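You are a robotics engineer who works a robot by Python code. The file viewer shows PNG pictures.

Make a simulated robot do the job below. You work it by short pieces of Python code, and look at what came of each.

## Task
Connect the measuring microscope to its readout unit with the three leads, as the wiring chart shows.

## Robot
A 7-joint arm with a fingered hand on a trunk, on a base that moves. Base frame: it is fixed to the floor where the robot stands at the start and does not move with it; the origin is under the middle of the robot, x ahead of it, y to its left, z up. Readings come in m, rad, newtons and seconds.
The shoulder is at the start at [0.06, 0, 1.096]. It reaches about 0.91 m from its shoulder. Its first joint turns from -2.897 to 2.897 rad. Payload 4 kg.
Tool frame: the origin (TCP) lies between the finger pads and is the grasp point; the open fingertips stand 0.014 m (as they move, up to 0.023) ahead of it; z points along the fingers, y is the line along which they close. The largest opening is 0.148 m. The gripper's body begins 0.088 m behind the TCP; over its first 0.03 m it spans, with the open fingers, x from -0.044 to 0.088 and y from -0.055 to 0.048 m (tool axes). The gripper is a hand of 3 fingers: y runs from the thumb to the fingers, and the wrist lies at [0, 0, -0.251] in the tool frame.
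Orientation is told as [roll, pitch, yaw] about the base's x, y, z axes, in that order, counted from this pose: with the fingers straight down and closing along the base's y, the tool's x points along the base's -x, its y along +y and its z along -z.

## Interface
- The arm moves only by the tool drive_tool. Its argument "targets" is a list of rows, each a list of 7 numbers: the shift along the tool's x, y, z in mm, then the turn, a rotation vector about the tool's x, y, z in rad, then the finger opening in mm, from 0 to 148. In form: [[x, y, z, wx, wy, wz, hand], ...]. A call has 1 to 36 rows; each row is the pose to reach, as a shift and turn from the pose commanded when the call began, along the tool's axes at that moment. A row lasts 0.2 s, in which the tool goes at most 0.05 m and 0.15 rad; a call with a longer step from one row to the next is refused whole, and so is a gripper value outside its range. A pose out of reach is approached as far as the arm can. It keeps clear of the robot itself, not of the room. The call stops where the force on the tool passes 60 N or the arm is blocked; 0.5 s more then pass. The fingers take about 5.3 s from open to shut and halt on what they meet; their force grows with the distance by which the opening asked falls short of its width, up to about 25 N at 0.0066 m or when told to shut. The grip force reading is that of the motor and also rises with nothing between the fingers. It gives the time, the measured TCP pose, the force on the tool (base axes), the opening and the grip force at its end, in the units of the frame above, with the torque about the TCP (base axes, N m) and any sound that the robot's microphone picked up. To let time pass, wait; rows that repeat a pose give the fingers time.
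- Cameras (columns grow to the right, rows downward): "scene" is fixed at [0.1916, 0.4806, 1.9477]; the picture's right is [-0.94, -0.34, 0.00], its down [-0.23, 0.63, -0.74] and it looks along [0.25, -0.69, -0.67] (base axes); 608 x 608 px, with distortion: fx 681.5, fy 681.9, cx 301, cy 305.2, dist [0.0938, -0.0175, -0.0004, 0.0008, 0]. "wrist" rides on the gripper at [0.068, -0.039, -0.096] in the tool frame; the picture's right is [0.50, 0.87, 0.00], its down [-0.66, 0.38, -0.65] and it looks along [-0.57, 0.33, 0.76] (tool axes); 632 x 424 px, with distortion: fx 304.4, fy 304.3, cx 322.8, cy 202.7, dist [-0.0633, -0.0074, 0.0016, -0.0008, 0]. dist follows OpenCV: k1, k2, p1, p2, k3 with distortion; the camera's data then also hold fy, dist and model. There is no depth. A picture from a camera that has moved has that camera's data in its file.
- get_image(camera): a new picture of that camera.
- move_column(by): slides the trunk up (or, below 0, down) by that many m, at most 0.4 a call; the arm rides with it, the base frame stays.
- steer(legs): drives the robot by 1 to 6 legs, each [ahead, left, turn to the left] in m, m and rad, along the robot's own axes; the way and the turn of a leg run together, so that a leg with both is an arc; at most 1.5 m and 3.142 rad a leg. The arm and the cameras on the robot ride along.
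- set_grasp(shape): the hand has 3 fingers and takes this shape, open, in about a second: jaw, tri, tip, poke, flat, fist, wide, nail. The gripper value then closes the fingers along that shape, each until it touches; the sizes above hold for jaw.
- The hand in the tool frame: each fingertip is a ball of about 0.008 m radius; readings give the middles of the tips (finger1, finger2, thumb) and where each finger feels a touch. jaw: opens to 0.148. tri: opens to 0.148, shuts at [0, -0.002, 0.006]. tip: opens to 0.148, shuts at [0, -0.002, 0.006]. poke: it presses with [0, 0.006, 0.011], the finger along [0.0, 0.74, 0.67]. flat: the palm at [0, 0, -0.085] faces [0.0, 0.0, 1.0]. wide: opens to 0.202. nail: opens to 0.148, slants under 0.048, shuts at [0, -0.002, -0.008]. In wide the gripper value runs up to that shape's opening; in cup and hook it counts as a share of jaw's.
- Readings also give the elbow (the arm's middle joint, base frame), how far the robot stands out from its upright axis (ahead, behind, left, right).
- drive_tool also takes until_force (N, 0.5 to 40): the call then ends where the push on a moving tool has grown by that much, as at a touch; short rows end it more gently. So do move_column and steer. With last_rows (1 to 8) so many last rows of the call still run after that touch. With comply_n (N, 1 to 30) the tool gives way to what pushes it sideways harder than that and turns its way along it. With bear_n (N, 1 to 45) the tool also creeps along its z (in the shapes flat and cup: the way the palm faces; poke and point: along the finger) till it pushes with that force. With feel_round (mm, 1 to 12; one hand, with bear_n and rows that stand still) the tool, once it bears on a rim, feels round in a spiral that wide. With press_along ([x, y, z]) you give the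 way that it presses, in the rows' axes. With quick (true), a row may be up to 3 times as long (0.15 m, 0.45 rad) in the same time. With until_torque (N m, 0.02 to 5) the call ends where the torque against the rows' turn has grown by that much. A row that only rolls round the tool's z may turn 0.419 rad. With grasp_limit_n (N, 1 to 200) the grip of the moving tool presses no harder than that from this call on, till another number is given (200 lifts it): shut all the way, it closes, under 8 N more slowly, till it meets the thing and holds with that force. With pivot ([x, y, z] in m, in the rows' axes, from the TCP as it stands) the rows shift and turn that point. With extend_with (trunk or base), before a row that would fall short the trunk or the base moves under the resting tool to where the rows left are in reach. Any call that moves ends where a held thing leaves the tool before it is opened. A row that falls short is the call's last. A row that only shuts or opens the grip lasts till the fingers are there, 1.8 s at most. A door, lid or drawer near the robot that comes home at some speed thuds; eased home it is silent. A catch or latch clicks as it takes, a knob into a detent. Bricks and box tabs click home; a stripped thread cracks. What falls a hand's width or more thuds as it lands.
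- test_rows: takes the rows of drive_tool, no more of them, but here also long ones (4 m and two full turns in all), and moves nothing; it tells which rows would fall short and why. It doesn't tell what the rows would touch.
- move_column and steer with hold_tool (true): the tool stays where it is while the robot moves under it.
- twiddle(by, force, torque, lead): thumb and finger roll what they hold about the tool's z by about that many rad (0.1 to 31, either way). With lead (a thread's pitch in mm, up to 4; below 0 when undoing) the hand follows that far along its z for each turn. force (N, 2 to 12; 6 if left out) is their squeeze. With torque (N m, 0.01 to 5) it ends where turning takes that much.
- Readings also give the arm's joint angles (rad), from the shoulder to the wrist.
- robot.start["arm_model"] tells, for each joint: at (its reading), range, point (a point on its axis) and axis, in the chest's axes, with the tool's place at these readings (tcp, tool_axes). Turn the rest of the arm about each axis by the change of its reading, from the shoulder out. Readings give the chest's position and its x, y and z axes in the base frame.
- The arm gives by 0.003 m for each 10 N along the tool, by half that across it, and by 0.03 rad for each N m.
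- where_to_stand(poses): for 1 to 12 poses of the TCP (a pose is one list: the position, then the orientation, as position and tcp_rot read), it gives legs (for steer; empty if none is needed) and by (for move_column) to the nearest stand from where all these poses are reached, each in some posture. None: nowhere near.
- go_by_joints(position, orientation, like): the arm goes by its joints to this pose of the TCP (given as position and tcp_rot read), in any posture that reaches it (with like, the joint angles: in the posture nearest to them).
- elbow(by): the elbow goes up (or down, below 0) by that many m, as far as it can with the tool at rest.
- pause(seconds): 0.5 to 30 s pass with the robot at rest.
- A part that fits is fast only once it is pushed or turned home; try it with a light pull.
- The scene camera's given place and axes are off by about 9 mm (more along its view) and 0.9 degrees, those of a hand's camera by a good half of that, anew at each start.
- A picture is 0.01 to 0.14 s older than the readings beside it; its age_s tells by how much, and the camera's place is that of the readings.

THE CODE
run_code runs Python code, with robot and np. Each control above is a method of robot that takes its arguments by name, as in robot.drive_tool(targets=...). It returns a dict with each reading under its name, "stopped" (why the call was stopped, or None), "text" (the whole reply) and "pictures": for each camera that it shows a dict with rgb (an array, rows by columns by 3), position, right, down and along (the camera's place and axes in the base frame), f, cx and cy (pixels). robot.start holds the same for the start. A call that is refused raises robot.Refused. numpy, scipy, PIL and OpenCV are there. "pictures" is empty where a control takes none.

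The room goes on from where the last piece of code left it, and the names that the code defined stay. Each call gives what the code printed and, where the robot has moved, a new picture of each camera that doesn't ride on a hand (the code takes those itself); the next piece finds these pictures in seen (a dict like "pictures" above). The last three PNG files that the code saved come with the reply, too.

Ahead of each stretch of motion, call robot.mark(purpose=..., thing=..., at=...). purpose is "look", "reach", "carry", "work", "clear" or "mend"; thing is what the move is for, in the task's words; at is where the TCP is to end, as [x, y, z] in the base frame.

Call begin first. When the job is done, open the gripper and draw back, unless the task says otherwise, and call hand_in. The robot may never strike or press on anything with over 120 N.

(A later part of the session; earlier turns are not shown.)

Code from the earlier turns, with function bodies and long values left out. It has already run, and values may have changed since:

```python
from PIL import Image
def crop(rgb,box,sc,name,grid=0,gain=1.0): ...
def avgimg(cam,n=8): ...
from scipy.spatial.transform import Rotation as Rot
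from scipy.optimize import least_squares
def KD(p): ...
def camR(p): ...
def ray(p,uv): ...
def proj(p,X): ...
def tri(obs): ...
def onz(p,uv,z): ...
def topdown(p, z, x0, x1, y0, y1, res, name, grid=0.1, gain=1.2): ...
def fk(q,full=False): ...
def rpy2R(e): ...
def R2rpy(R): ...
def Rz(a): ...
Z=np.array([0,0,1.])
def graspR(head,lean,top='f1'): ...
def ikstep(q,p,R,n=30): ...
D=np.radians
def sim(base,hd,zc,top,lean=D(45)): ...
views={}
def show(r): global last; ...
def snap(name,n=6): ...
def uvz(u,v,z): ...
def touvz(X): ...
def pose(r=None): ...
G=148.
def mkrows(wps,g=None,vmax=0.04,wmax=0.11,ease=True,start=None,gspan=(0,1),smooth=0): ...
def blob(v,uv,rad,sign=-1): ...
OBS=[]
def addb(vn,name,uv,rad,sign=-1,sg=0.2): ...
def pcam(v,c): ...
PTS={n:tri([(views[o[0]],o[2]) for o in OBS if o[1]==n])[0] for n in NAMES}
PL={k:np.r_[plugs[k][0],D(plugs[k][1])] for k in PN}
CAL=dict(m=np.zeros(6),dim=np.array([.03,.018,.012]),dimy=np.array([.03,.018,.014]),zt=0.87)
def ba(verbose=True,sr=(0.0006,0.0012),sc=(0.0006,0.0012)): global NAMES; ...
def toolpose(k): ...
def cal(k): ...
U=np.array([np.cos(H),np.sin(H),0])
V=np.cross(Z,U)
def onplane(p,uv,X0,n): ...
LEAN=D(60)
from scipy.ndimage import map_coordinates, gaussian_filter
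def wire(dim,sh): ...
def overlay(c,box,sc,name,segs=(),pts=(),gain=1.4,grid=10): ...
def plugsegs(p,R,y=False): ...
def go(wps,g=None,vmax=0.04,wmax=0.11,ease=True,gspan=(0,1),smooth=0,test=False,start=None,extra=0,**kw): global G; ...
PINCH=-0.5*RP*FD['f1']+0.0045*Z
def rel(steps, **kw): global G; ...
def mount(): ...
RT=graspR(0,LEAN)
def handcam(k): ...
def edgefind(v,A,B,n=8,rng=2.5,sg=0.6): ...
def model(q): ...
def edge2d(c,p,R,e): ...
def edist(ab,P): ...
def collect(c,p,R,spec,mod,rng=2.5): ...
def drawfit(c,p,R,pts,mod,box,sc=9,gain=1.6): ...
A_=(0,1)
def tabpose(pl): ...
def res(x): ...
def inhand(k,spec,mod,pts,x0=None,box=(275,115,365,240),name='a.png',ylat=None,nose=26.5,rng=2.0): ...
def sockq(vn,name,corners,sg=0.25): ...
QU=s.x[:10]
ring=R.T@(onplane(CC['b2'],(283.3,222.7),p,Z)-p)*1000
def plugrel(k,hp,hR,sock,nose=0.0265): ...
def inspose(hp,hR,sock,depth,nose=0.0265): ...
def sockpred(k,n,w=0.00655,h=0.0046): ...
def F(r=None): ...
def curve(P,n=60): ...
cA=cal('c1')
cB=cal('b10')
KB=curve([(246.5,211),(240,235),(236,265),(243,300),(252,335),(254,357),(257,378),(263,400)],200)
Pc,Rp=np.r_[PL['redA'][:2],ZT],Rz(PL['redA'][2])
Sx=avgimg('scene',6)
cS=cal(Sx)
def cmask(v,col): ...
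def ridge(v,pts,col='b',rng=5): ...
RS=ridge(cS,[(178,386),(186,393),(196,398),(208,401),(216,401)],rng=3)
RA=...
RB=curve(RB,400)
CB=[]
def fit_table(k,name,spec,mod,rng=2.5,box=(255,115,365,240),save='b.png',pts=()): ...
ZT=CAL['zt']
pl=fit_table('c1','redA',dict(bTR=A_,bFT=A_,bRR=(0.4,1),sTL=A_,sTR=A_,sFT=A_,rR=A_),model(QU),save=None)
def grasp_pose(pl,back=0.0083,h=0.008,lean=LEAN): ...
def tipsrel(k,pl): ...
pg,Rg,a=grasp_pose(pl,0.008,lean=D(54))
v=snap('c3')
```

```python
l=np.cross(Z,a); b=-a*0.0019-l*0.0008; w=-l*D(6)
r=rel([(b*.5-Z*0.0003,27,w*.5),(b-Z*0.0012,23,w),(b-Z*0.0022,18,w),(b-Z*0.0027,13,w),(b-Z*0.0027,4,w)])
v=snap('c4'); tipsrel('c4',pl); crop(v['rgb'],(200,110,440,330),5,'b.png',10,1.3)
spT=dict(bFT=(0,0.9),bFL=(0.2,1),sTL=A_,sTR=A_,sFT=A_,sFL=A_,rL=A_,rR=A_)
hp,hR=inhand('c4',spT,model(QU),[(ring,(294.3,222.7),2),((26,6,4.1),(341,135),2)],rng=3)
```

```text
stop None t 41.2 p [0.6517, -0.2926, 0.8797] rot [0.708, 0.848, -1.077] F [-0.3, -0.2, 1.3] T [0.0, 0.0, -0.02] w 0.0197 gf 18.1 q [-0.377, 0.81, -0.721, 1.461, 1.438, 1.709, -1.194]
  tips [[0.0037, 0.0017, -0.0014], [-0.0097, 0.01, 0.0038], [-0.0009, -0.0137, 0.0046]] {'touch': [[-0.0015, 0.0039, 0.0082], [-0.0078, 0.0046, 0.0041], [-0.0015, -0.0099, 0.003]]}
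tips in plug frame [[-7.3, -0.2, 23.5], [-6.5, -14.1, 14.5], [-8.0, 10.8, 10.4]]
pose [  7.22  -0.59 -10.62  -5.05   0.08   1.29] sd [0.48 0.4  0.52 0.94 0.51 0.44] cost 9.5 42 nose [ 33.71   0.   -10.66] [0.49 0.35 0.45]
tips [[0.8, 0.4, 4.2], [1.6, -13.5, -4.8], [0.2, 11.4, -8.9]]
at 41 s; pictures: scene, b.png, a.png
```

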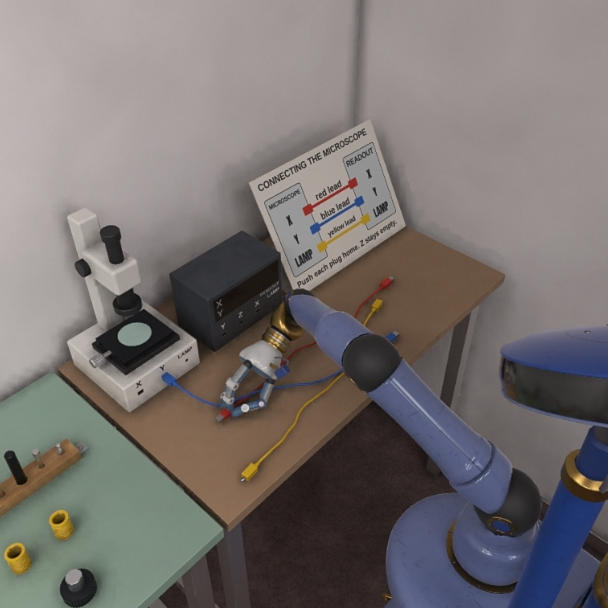

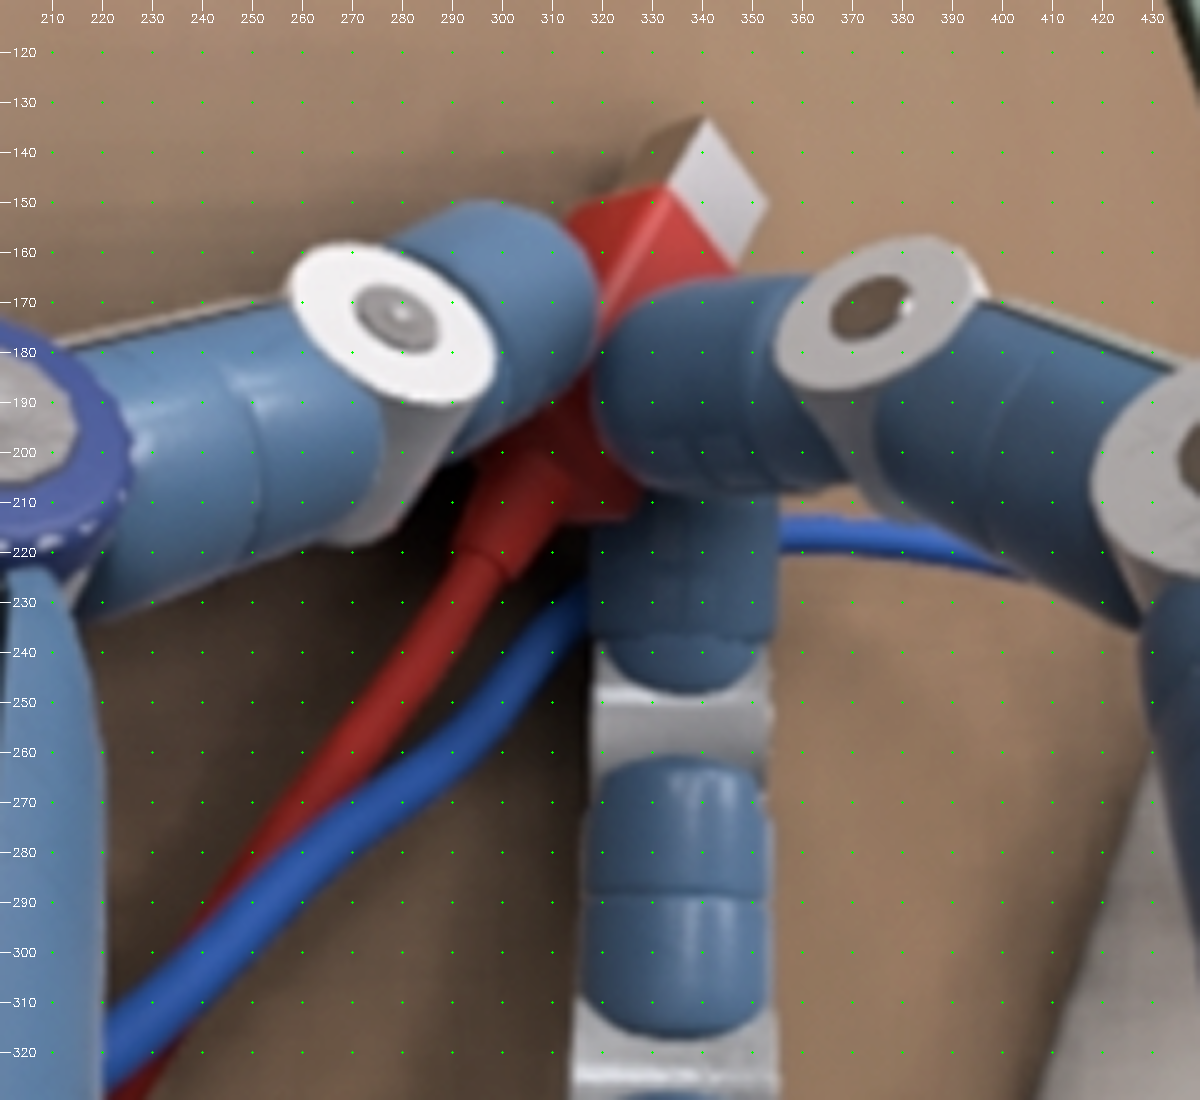

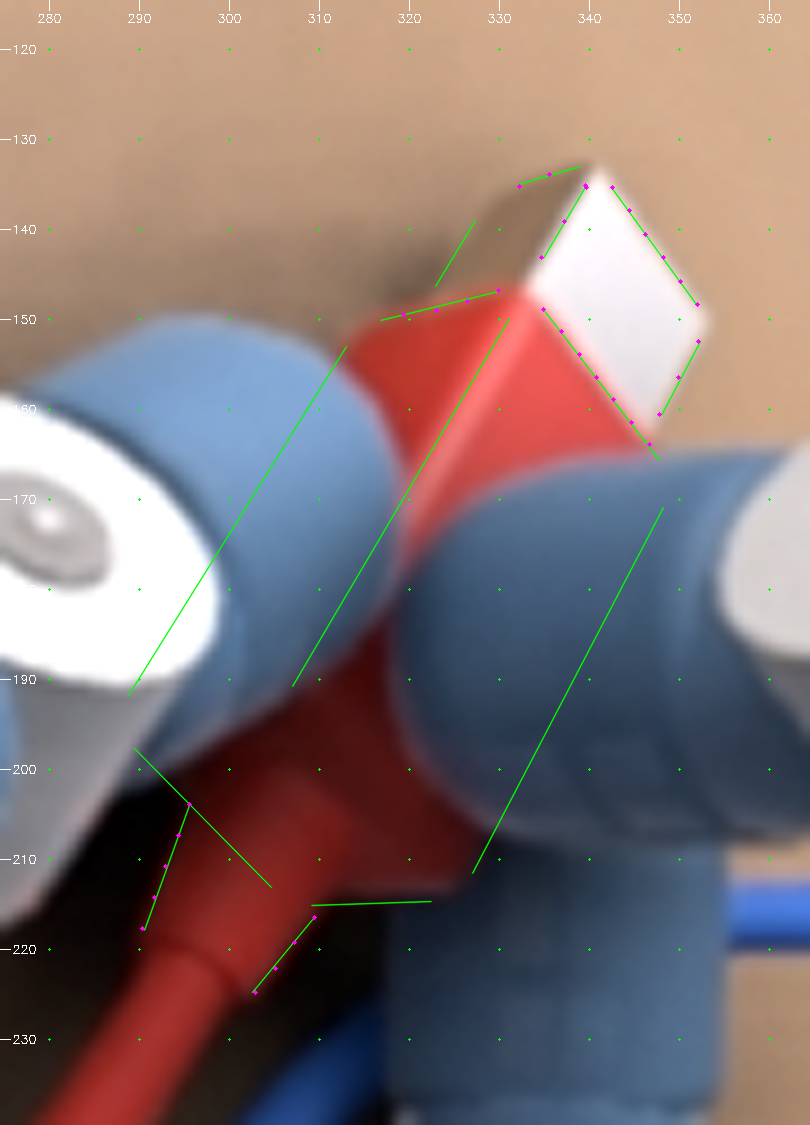

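```python
p,R=pose()
hR2=Rot.from_euler('xyz',[-4,2.5,0.5],degrees=True).as_matrix(); hp2=hp+np.array([0,0,-0.001])
tgt=inspose(hp2,hR2,'mX',-0.010)
wps=[(p+Z*0.032+a*0.015,R,0.012),(tgt[0]-U*0.012,tgt[1],0.02),(tgt[0],tgt[1],0.008)]
go(wps,test=True,wmax=0.1)
robot.mark(purpose='carry',thing='red lead, to microscope X',at=tgt[0].tolist())
r=go(wps,wmax=0.1,start=toolpose('c4')); print(tgt[0],R2rpy(tgt[1]),r['elbow'])
v=snap('c5'); crop(v['rgb'],(0,0,632,424),2,'a.png',50,1.2); crop(v['rgb'],(275,95,385,240),9,'b.png',10,1.3); print(sockpred('c5','mX'))
```

```text
23 every row is in reach
fingertips at the last pose, as now bent (base frame): [[0.789, -0.236, 0.912], [0.785, -0.249, 0.902], [0.794, -0.224, 0.901]]
stop None t 46.3 p [0.7888, -0.236, 0.909] rot [0.688, 0.93, -2.709] F [-0.3, 0.4, 0.8] T [-0.02, -0.02, 0.01] w 0.0159 gf 17.6 q [-1.269, 0.768, -0.988, 1.667, 2.728, -0.033, -0.876]
  tips [[0.0023, 0.0011, 0.0003], [-0.0094, 0.0097, 0.0052], [-0.0009, -0.0137, 0.0046]] {'touch': [[-0.0026, 0.0033, 0.0077], [-0.0079, 0.0052, 0.0059], [-0.0018, -0.0089, 0.0046]]}
[ 0.7889 -0.2349  0.9087] [ 0.6912  0.9291 -2.7032] [0.2885, -0.0787, 1.1442]
[[332.7907 124.5517]
 [346.3613 120.1761]
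 [359.0627 139.2387]
 [345.5803 142.7376]]
at 46 s; pictures: scene, a.png, b.png
```

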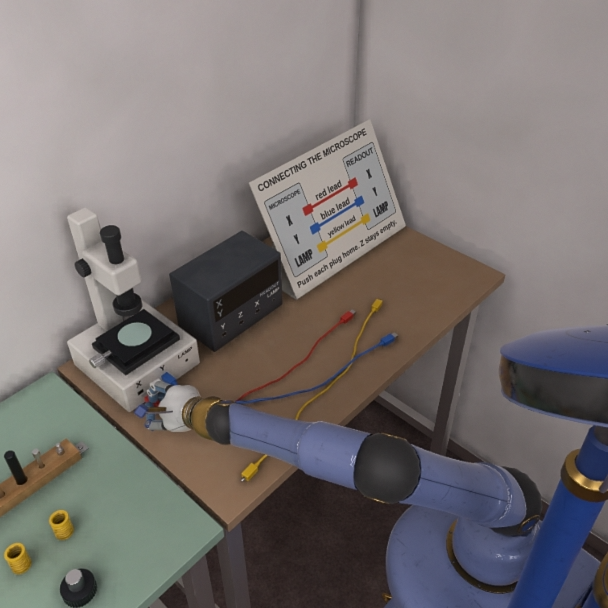

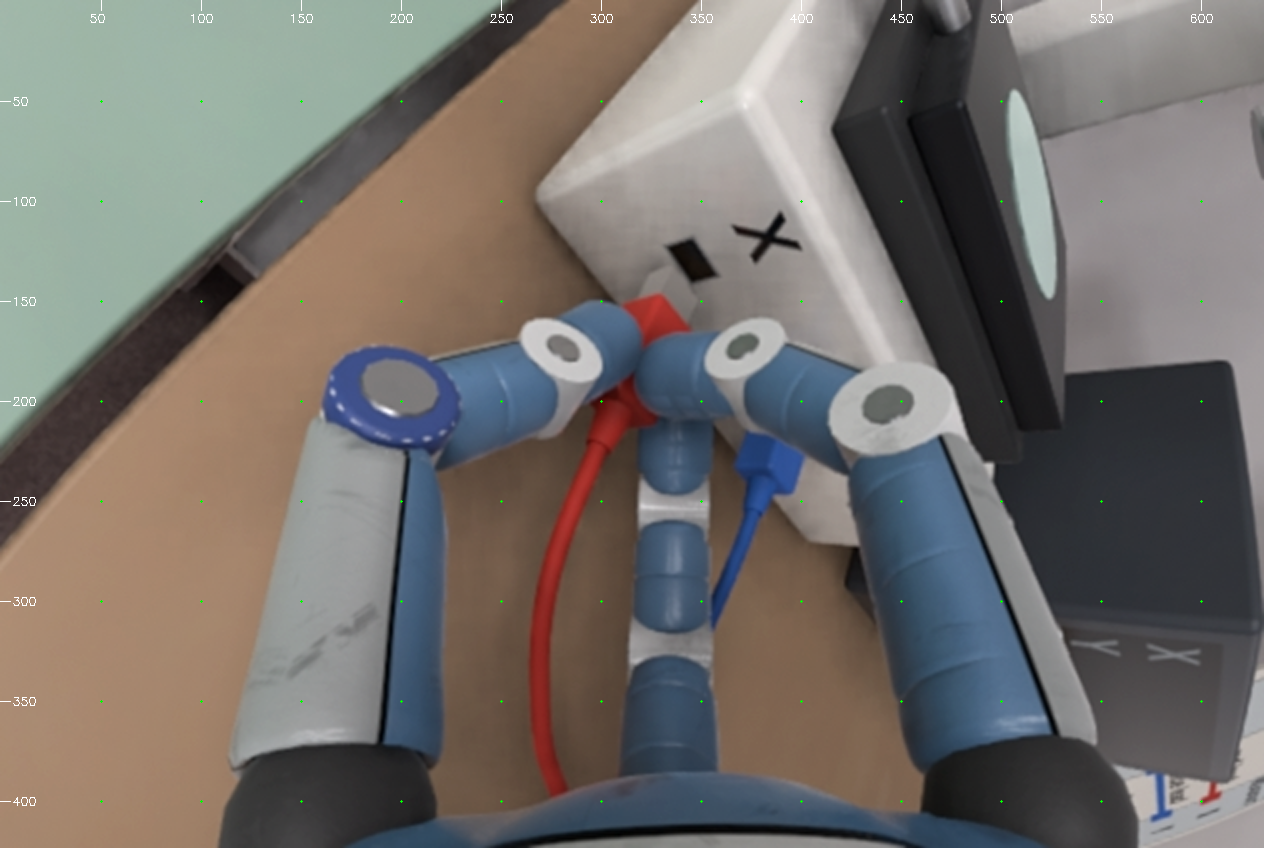

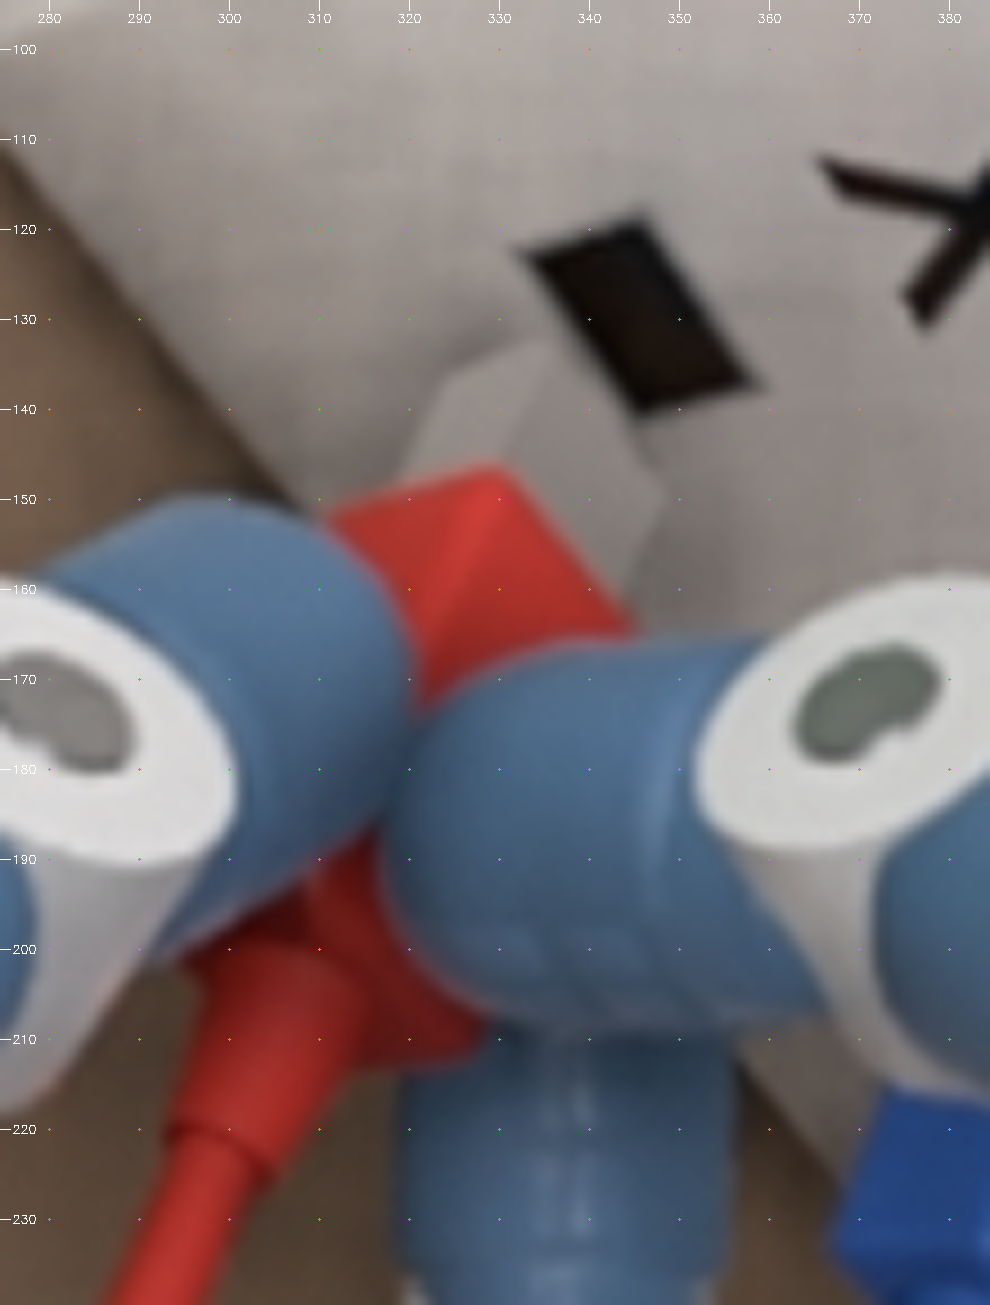

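```python
sockq('c5','mX',[(332,122.5),(346,118),(359,137.7),(345,141.5)]); ba(False)
sp=dict(bFT=(0,0.8),bFL=(0.1,1),sTL=A_,sBL=A_,sFL=A_,sTR=A_,rL=A_,rR=A_,bRR=(0.5,1))
hp,hR=inhand('c5',sp,model(QU),[(ring,(298.8,222.8),.4),((26,6,4.1),(336,132),1),((26,-6,4.1),(349,148.5),1)])
plugrel('c5',hp,hR,'mX')
```

```text
pose [  8.98  -1.87 -13.    -3.7    4.06   3.18] sd [0.55 0.53 0.67 0.98 0.82 0.69] cost 9.5 43 nose [ 35.38  -0.41 -14.87] [0.5  0.28 0.35]
tips [[1.5, 0.2, 2.1], [2.9, -13.1, -5.4], [0.2, 11.4, -8.9]]
nose rel [-8.1259 -0.6371 -2.6644] [0.279  1.466  2.5243]
at 46 s; pictures: a.png
```

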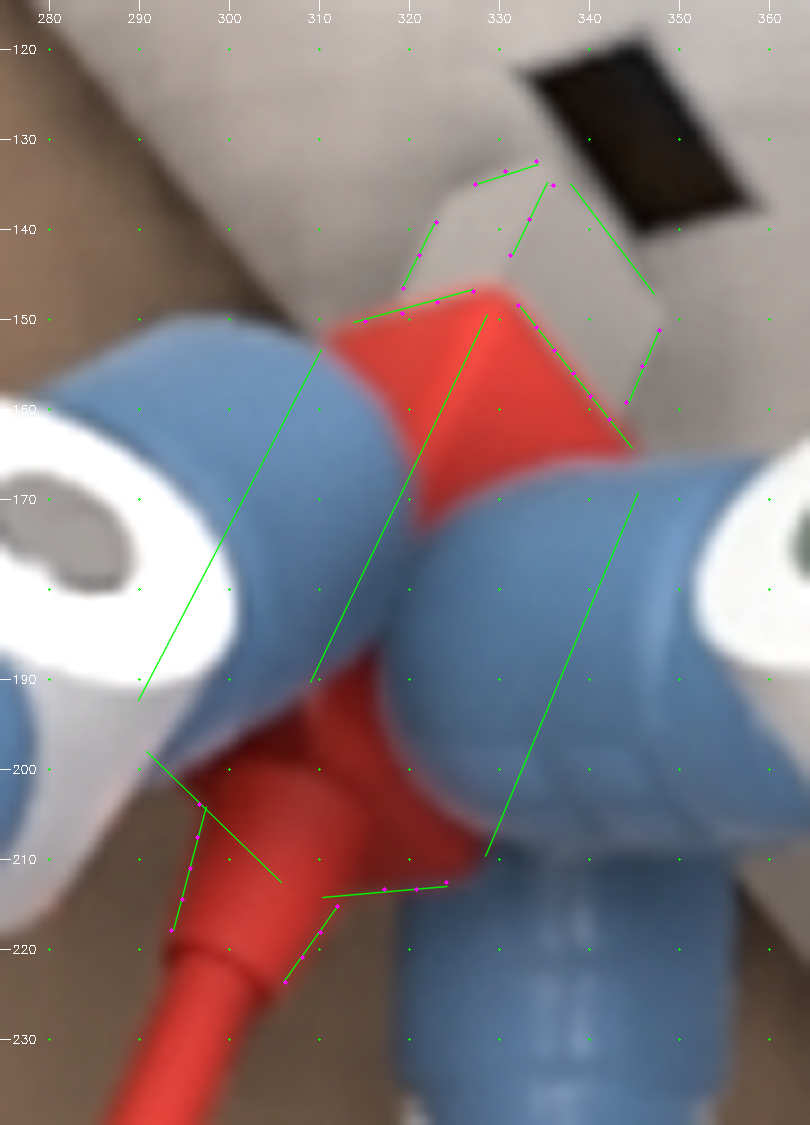

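```python
BIAS=np.array([-0.0006,0.0004,0.00055])
tgt=inspose(hp+BIAS,hR,'mX',-0.004)
go([tgt,inspose(hp+BIAS,hR,'mX',0.02)],test=True,vmax=0.004,wmax=0.02,start=toolpose('c5'))
r=go([tgt],vmax=0.004,wmax=0.025,start=toolpose('c5')); print(tgt[0],R2rpy(tgt[1]))
v=snap('c6'); crop(v['rgb'],(275,95,385,240),9,'b.png',10,1.3); print(sockpred('c6','mX'))
```

```text
11 every row is in reach
fingertips at the last pose, as now bent (base frame): [[0.816, -0.245, 0.912], [0.812, -0.258, 0.904], [0.821, -0.234, 0.903]]
stop None t 47.6 p [0.7929, -0.2354, 0.9086] rot [0.724, 0.944, -2.725] F [-0.1, -0.3, 0.2] T [-0.02, -0.01, 0.02] w 0.0159 gf 17.7 q [-1.297, 0.826, -1.037, 1.637, 2.756, -0.061, -0.833]
  tips [[0.0023, 0.0011, 0.0003], [-0.0094, 0.0097, 0.0052], [-0.0009, -0.0137, 0.0046]] {'touch': [[-0.0027, 0.003, 0.0078], [-0.0073, 0.0065, 0.0057], [-0.0019, -0.0088, 0.0057]]}
[ 0.794  -0.2355  0.9092] [ 0.7238  0.9437 -2.7254]
[[327.42   129.5034]
 [341.1217 125.0072]
 [354.4569 143.335 ]
 [340.8634 146.9725]]
at 48 s; pictures: scene, b.png
```

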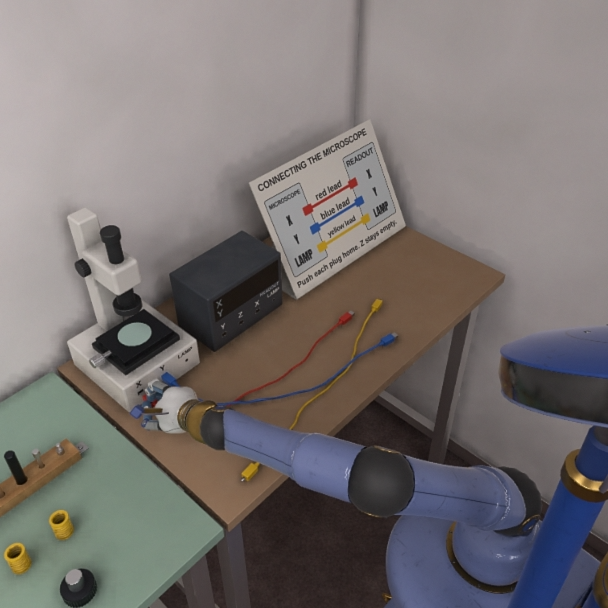

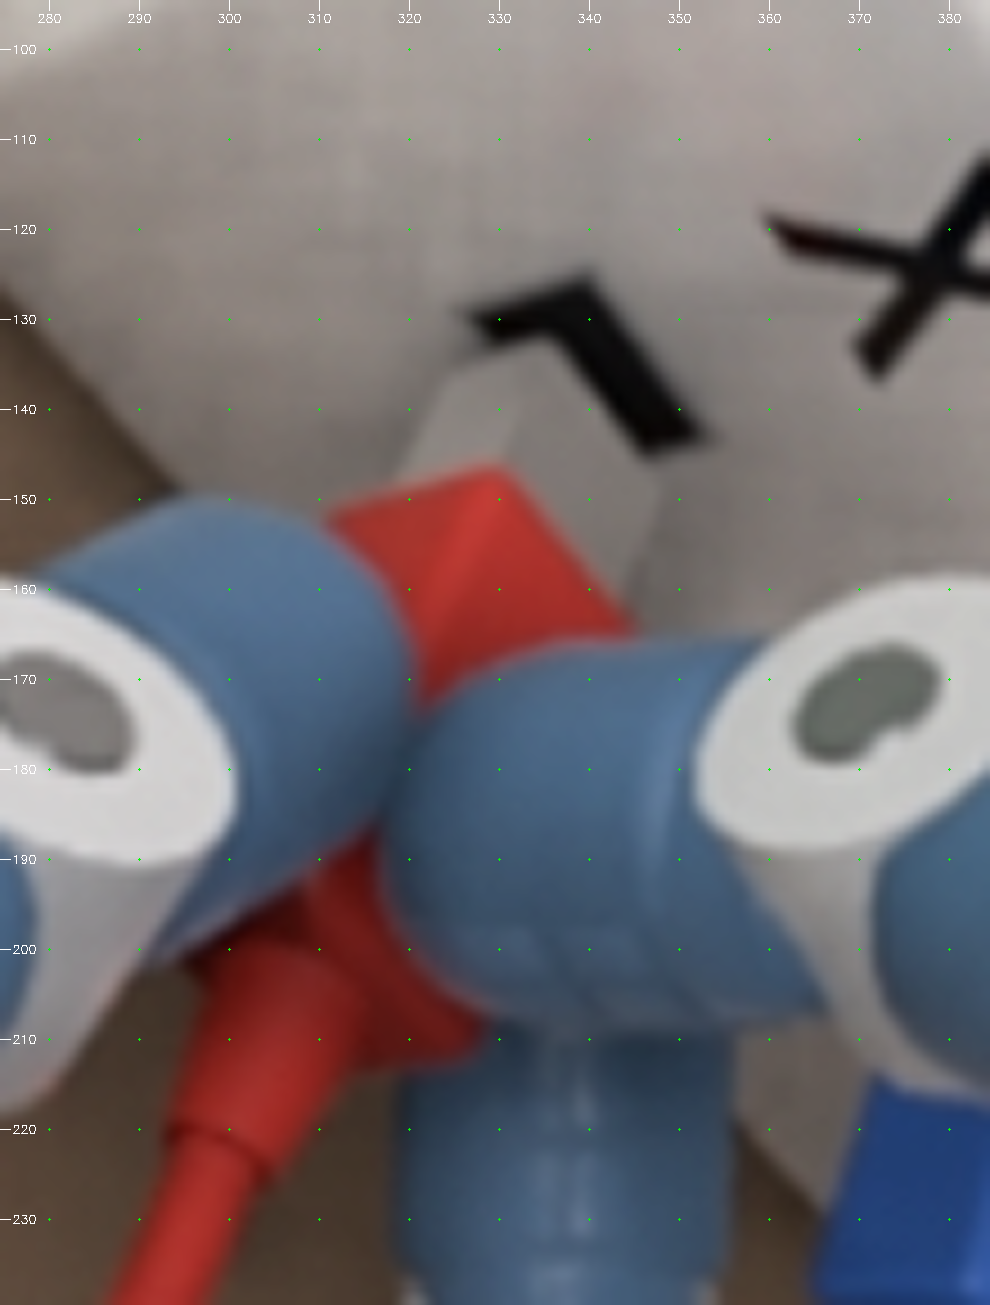

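```python
def sock3(k,n,c0,c2):
    pr=sockpred(k,n); d=(np.array(c0)-pr[0]+np.array(c2)-pr[2])/2
    OBS.append((k,n,proj(cal(k),PTS[n])[0]+d,0.35)); ba(False)
def noseoff(k,hp,hR,sock,nose=0.0265):
    tp,tR=toolpose(k); wR=tR@RT.T@hR; return touvz(tp+tR@RT.T@hp+wR[:,0]*nose-PTS[sock])
sock3('c6','mX',(325.7,129.3),(339.7,124.5)) if False else None
sock3('c6','mX',(325.7,129.3),(353.5,143.3)); plugrel('c6',hp+BIAS,hR,'mX')
o=noseoff('c6',hp+BIAS,hR,'mX'); c0=-V*o[1]-Z*o[2]
robot.mark(purpose='work',thing='red lead, push into microscope X',at=inspose(hp,hR,'mX',0.012)[0].tolist())
r=rel([(c0+U*d,G) for d in np.arange(0.001,-o[0]+0.0125,0.002)],until_force=6); print(F())
v=snap('c7'); plugrel('c7',hp+BIAS,hR,'mX'); crop(v['rgb'],(275,95,385,240),7,'b.png',10,1.3);
```

```text
nose rel [-4.0817 -0.3088 -0.6064] [ 0.0548  0.0156 -0.009 ]
stop stopped in row 8: the force on the tool changed by as much as was asked; the commanded pose now lies on the row's line, as far along as the tool got t 49.9 p [0.8008, -0.2385, 0.9108] rot [0.724, 0.945, -2.724] F [-1.5, -0.5, 0.2] T [-0.01, 0.02, 0.02] w 0.0158 gf 24.5 q [-1.243, 0.815, -0.977, 1.592, 2.541, -0.087, -0.649]
  tips [[0.0012, 0.0003, -0.0004], [-0.0094, 0.0097, 0.0052], [0.0004, -0.0129, 0.0043]] {'touch': [[-0.0044, 0.0025, 0.0073], [-0.0076, 0.0061, 0.0036], [-0.0015, -0.0096, 0.0041]]}
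(array([-1.2, -1. ,  0.2]), array([-0.02,  0.01,  0.02]))
nose rel [5.7188 0.5256 1.5945] [ 0.0405 -0.074   0.0187]
at 50 s; pictures: scene, b.png
```

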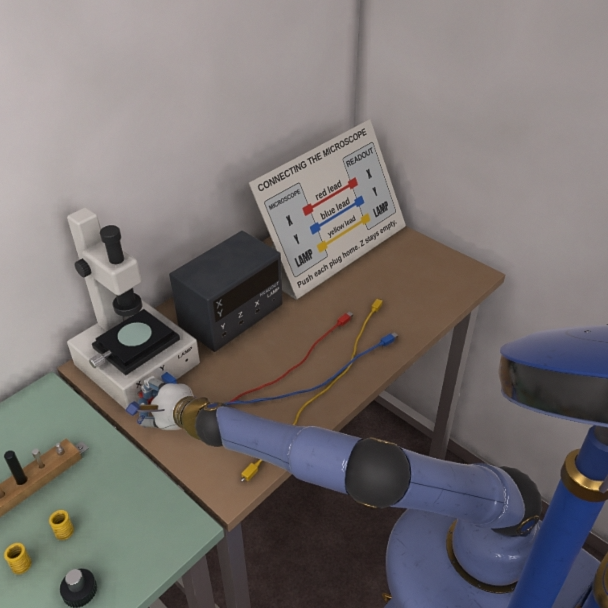

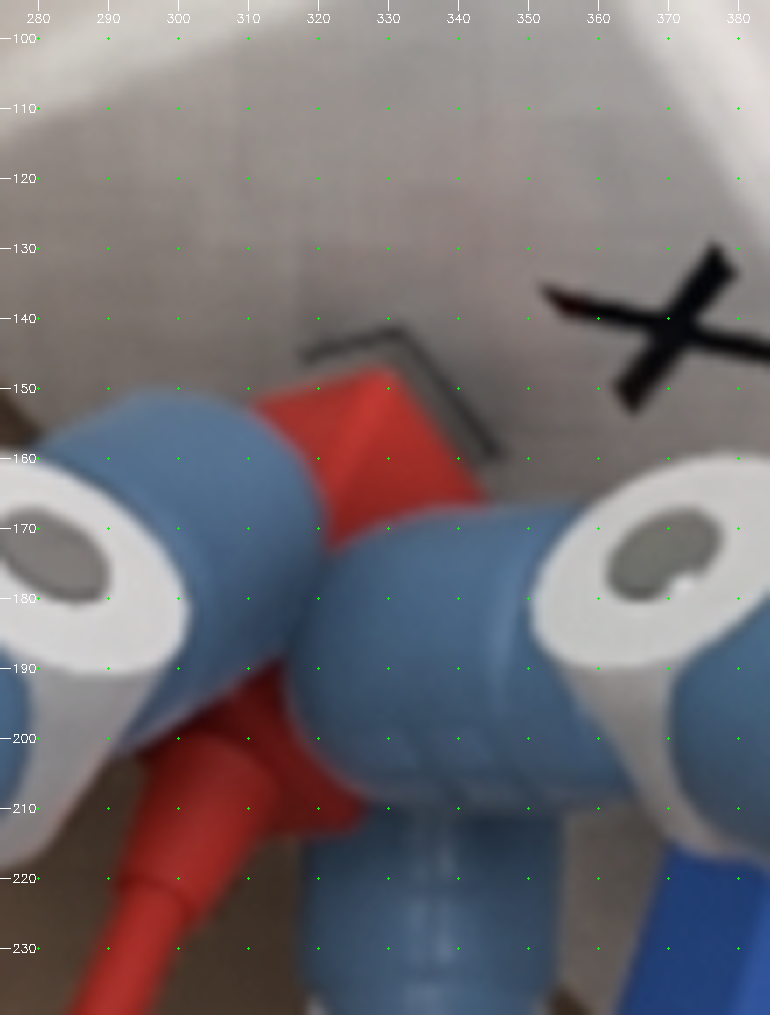

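```python
def home_and_pull(k,dmax=12.5):
    r=rel([(U*d/1000,G) for d in np.linspace(2,dmax,7)],until_force=20); f=F()[0]; print(f)
    snap(k+'h',3)
    if 'heard' in r:
        back=-f[0]*0.45+1.5
        r=rel([(-U*back*s/1000,G) for s in [.4,.75,1,1]]); f=F()[0]; print(f)
    v=snap(k); crop(v['rgb'],(275,95,385,240),6,'b.png',10,1.3); return f
f=home_and_pull('c8'); plugrel('c8',hp+BIAS,hR,'mX')
Sx=avgimg('scene',5); topdown(cal(Sx),ZT+0.006,0.3,0.9,-0.8,-0.1,0.0006,'a.png',0.05);
```

```text
stop None t 51.6 p [0.8095, -0.2415, 0.9112] rot [0.722, 0.942, -2.727] F [-17.3, 4.3, 0.2] T [0.03, 0.1, -0.02] w 0.0163 gf 25.6 q [-1.187, 0.799, -0.911, 1.555, 2.428, -0.115, -0.571]
  tips [[0.0012, 0.0003, -0.0004], [-0.0105, 0.0102, 0.0035], [0.0004, -0.0129, 0.0043]] {'touch': [[-0.0061, 0.0035, 0.0074], [-0.0078, 0.0061, 0.0041], [-0.0014, -0.0092, 0.0035]], 'heard': 'snap'}
[-17.6  -2.6   0.2]
stop None t 52.8 p [0.8078, -0.2407, 0.9098] rot [0.724, 0.945, -2.723] F [3.8, -1.5, 1.2] T [0.0, -0.06, 0.01] w 0.0157 gf 24.6 q [-1.215, 0.808, -0.946, 1.576, 2.424, -0.096, -0.548]
  tips [[0.0016, 0.0008, -0.0003], [-0.0104, 0.0109, 0.0044], [0.0004, -0.0129, 0.0043]] {'touch': [[-0.0028, 0.0031, 0.0082], [-0.0081, 0.0061, 0.0038], [-0.0024, -0.0088, 0.004]]}
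[4.1 0.1 1.2]
nose rel [10.9916  0.3476  0.4006] [ 0.0881 -0.0803  0.082 ]
at 53 s; pictures: scene, b.png, a.png
```

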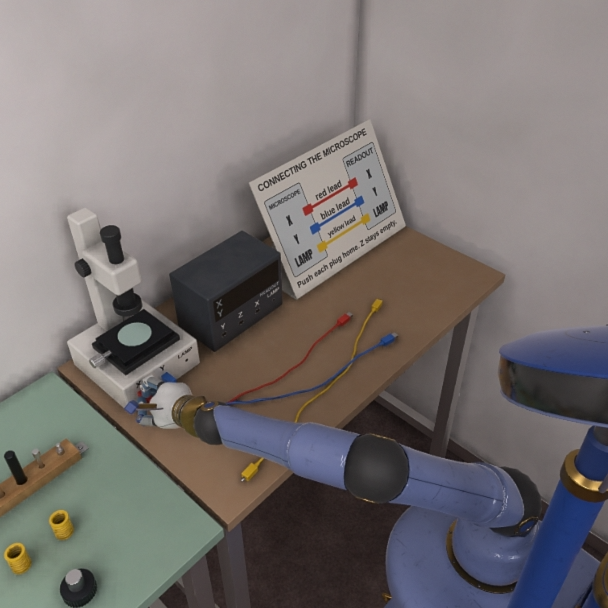

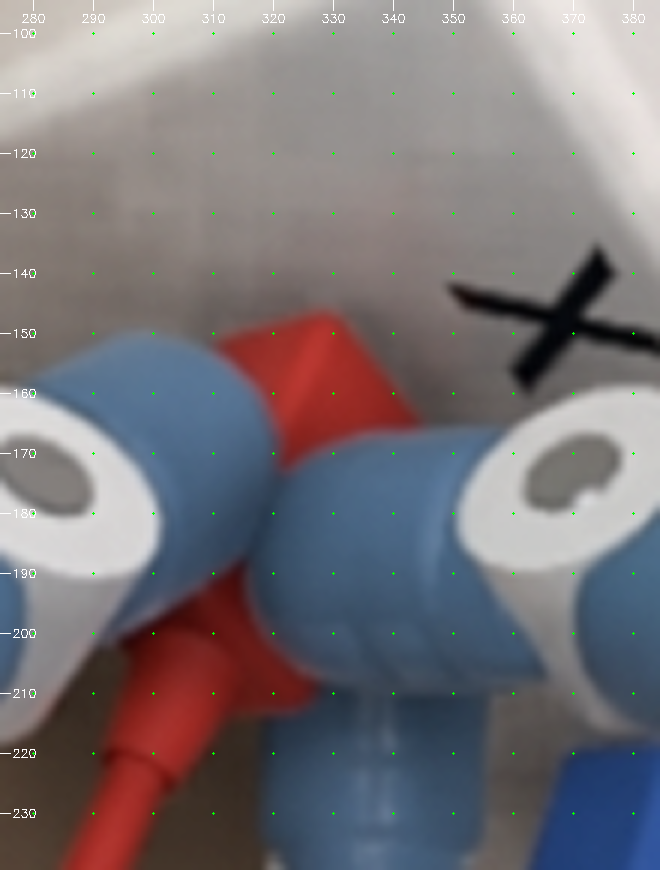

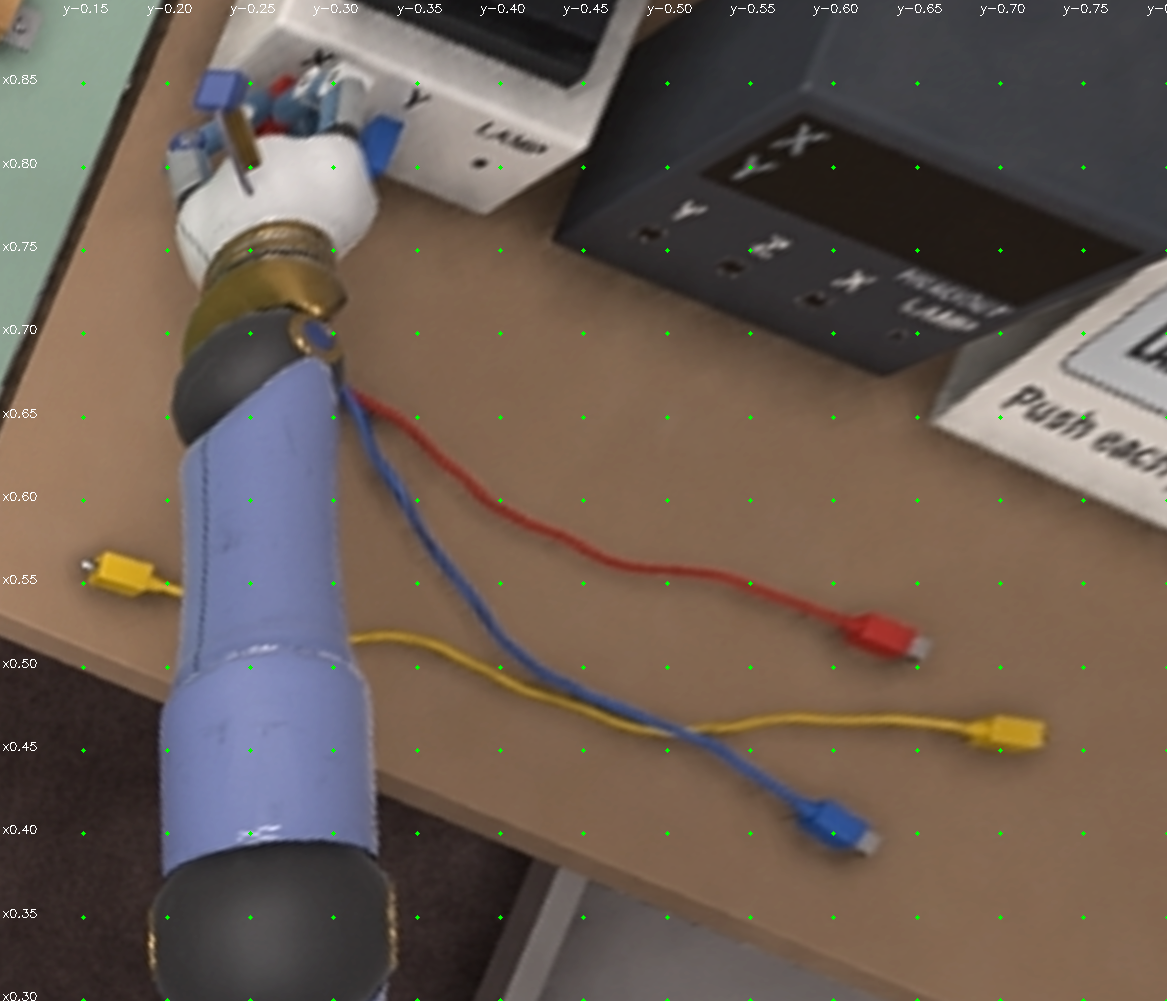

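```python
def release(f):
    p,R=pose(); e=U*max(f[0]-1,0)*0.00045
    return rel([(e,10),(e,15),(e-U*0.0003,20),(e-U*0.002,24),(-U*0.005+Z*0.003,29),(-U*0.014+Z*0.012,31),(-U*0.028+Z*0.025,31),(-U*0.04+Z*0.035,31)])
p,R=pose(); robot.mark(purpose='clear',thing='red lead, microscope plug',at=(p-U*0.04+Z*0.035).tolist())
r=release(f); v=snap('c9'); crop(v['rgb'],(200,30,460,330),4,'c.png',0,1.2)
pg,Rg,a=grasp_pose(PL['yelA'])
robot.mark(purpose='reach',thing='yellow lead, microscope plug',at=pg.tolist())
r=go([(pg+Z*0.055,Rg),(pg+Z*0.018,Rg,0.014)],wmax=0.12); print(pg+Z*0.018,R2rpy(Rg))
v=snap('d1'); c=cal('d1'); crop(v['rgb'],(0,0,632,424),2,'a.png',50,1.2)
Image.fromarray(drawfit(c,*tabpose(PL['yelA']),{},model(QU),(255,115,365,240),8)).save('b.png')
```

```text
stop None t 54.9 p [0.7675, -0.2241, 0.9464] rot [0.722, 0.945, -2.724] F [-0.4, -0.8, 0.3] T [0.02, 0.01, -0.04] w 0.0318 gf 0.1 q [-1.36, 0.677, -1.016, 1.689, 2.372, -0.152, -0.546]
  tips [[0.0198, 0.0121, 0.0066], [-0.0197, 0.0124, 0.0059], [-0.0004, -0.0239, 0.0062]] {}
stop None t 59.3 p [0.556, -0.1805, 0.8948] rot [0.717, 0.846, -0.972] F [0.1, -1.0, 0.0] T [0.01, 0.0, 0.0] w 0.0317 gf 0.0 q [-0.867, 0.621, -1.042, 1.939, 1.438, 1.714, -1.363]
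  tips [[0.0198, 0.0121, 0.0066], [-0.0197, 0.0124, 0.0059], [-0.0004, -0.0239, 0.0062]] {}
[ 0.5541 -0.179   0.8956] [ 0.7137  0.8481 -0.9758]
at 59 s; pictures: scene, c.png, a.png, b.png
```

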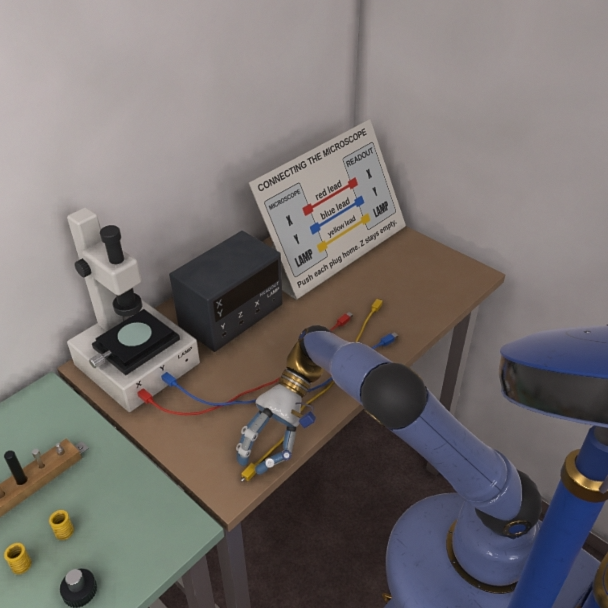

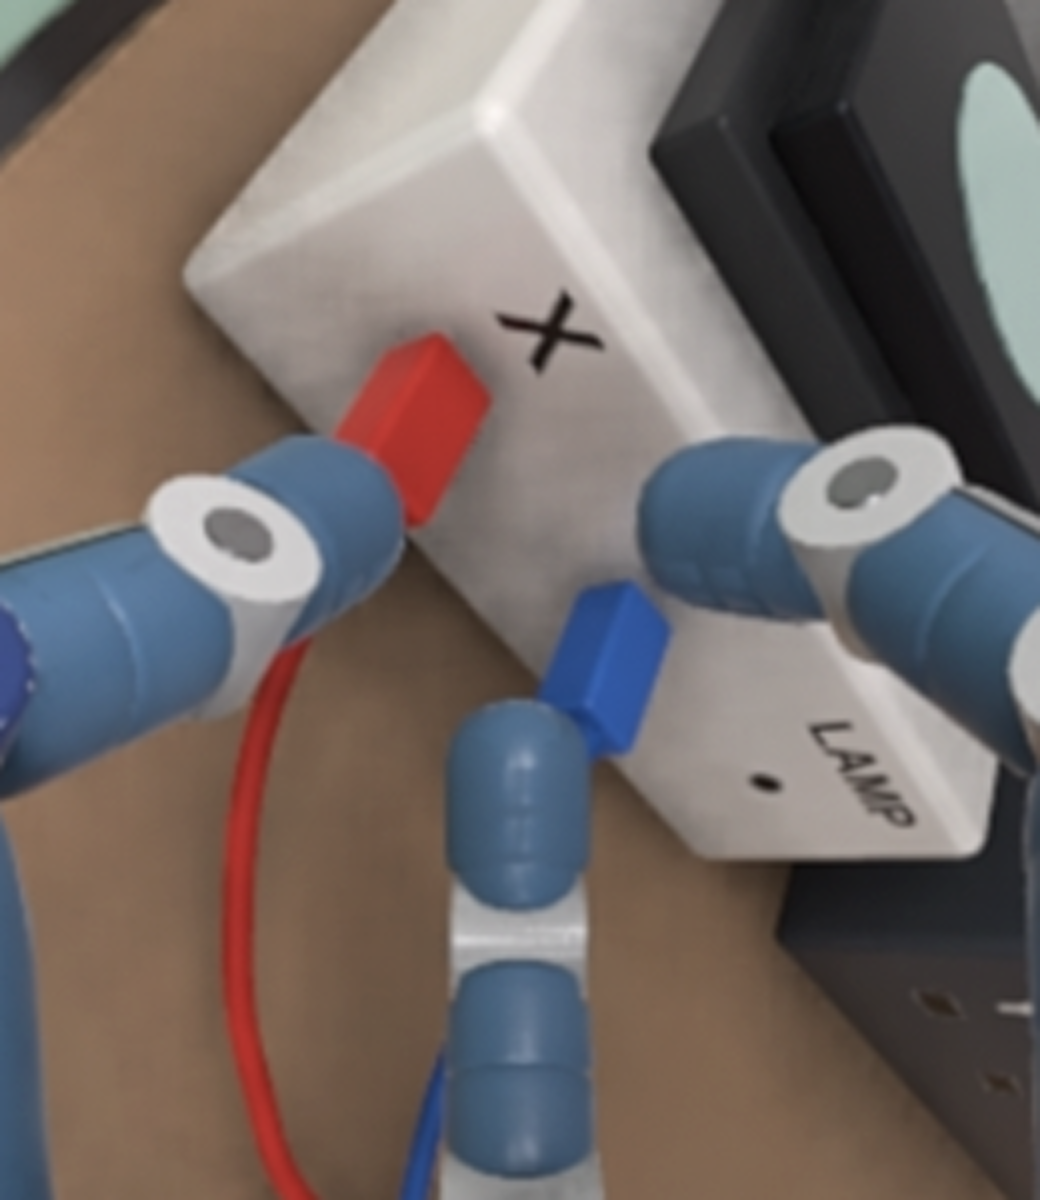

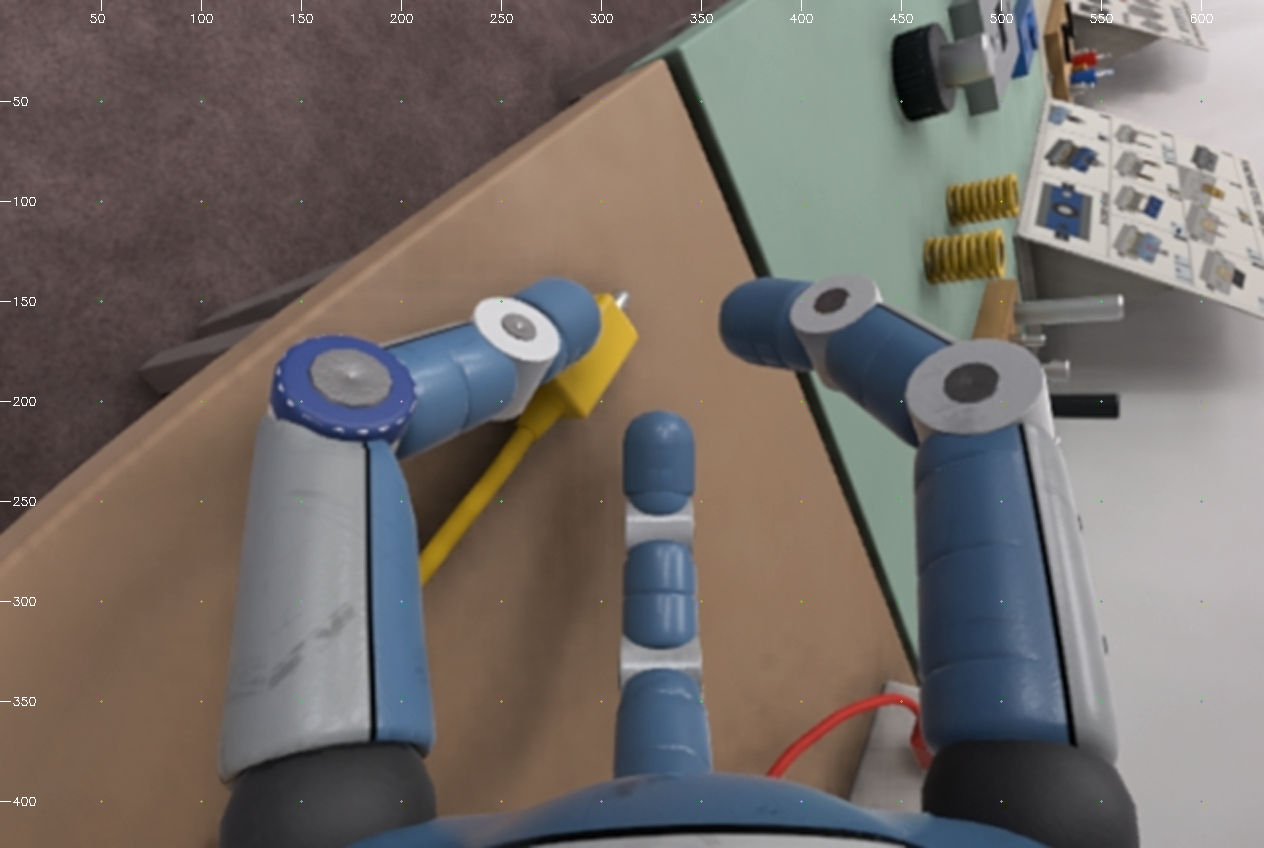

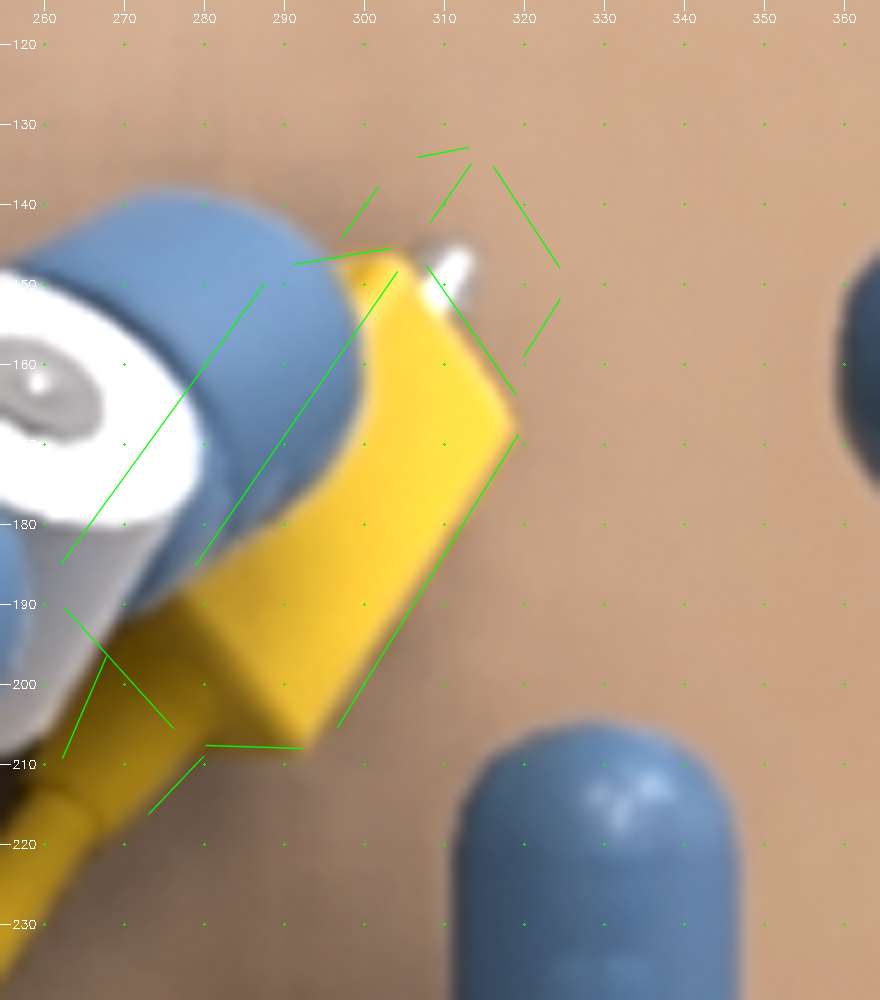

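```python
addb('c9','mL',(391,225.5),7); ba(False); ZT=CAL['zt']
pl=fit_table('d1','yelA',dict(bTR=A_,bFT=A_,bFL=(0.7,1),bRR=(0.4,1),rR=A_),model(QU),save=None)
def descend(k,pl,back=0.0083):
    pg,Rg,a=grasp_pose(pl,back)
    r=go([(pg+Z*0.009,Rg),(pg+Z*0.001,Rg,0.002)],vmax=0.005,ease=False,start=toolpose(k),until_force=3); return pg,Rg,a
pg,Rg,a=descend('d1',pl); print(pg)
v=snap('d2'); tipsrel('d2',pl)
pl2=fit_table('d2','yelA',dict(bTR=A_,bFT=A_,bFL=(0.3,1),bRR=(0.4,1),rR=A_,rL=A_),model(QU),rng=3); tipsrel('d2',pl2)
crop(v['rgb'],(265,125,355,240),10,'a.png',10,1.2);
```

```text
yelA moved [-0.9452 -1.0577] -0.7798507326008048 cost 4.2 33
stop stopped in row 6: the force on the tool changed by as much as was asked; the commanded pose now lies on the row's line, as far along as the tool got t 61.1 p [0.5532, -0.1812, 0.8814] rot [0.703, 0.849, -0.996] F [-0.8, 0.2, 1.8] T [-0.02, 0.02, -0.01] w 0.031 gf 0.0 q [-0.864, 0.63, -1.031, 1.97, 1.445, 1.695, -1.386]
  tips [[0.0198, 0.0121, 0.0066], [-0.0197, 0.0124, 0.0059], [-0.0001, -0.023, 0.0065]] {'touch': [None, None, [-0.0051, -0.0245, 0.0154]], 'stopped in row 6': "the force on the tool changed by as much as was asked; the commanded pose now lies on the row's line, as far along as the tool got"}
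[ 0.553  -0.1801  0.8775]
tips in plug frame [[9.5, -0.8, 38.3], [-8.2, -20.6, 9.1], [-8.1, 19.8, 8.4]]
yelA moved [-0.1837 -0.9033] -1.0200981827234321 cost 8.0 40
tips in plug frame [[9.2, -0.0, 38.3], [-8.5, -20.0, 9.1], [-8.5, 20.5, 8.4]]
at 61 s; pictures: scene, b.png, a.png
```

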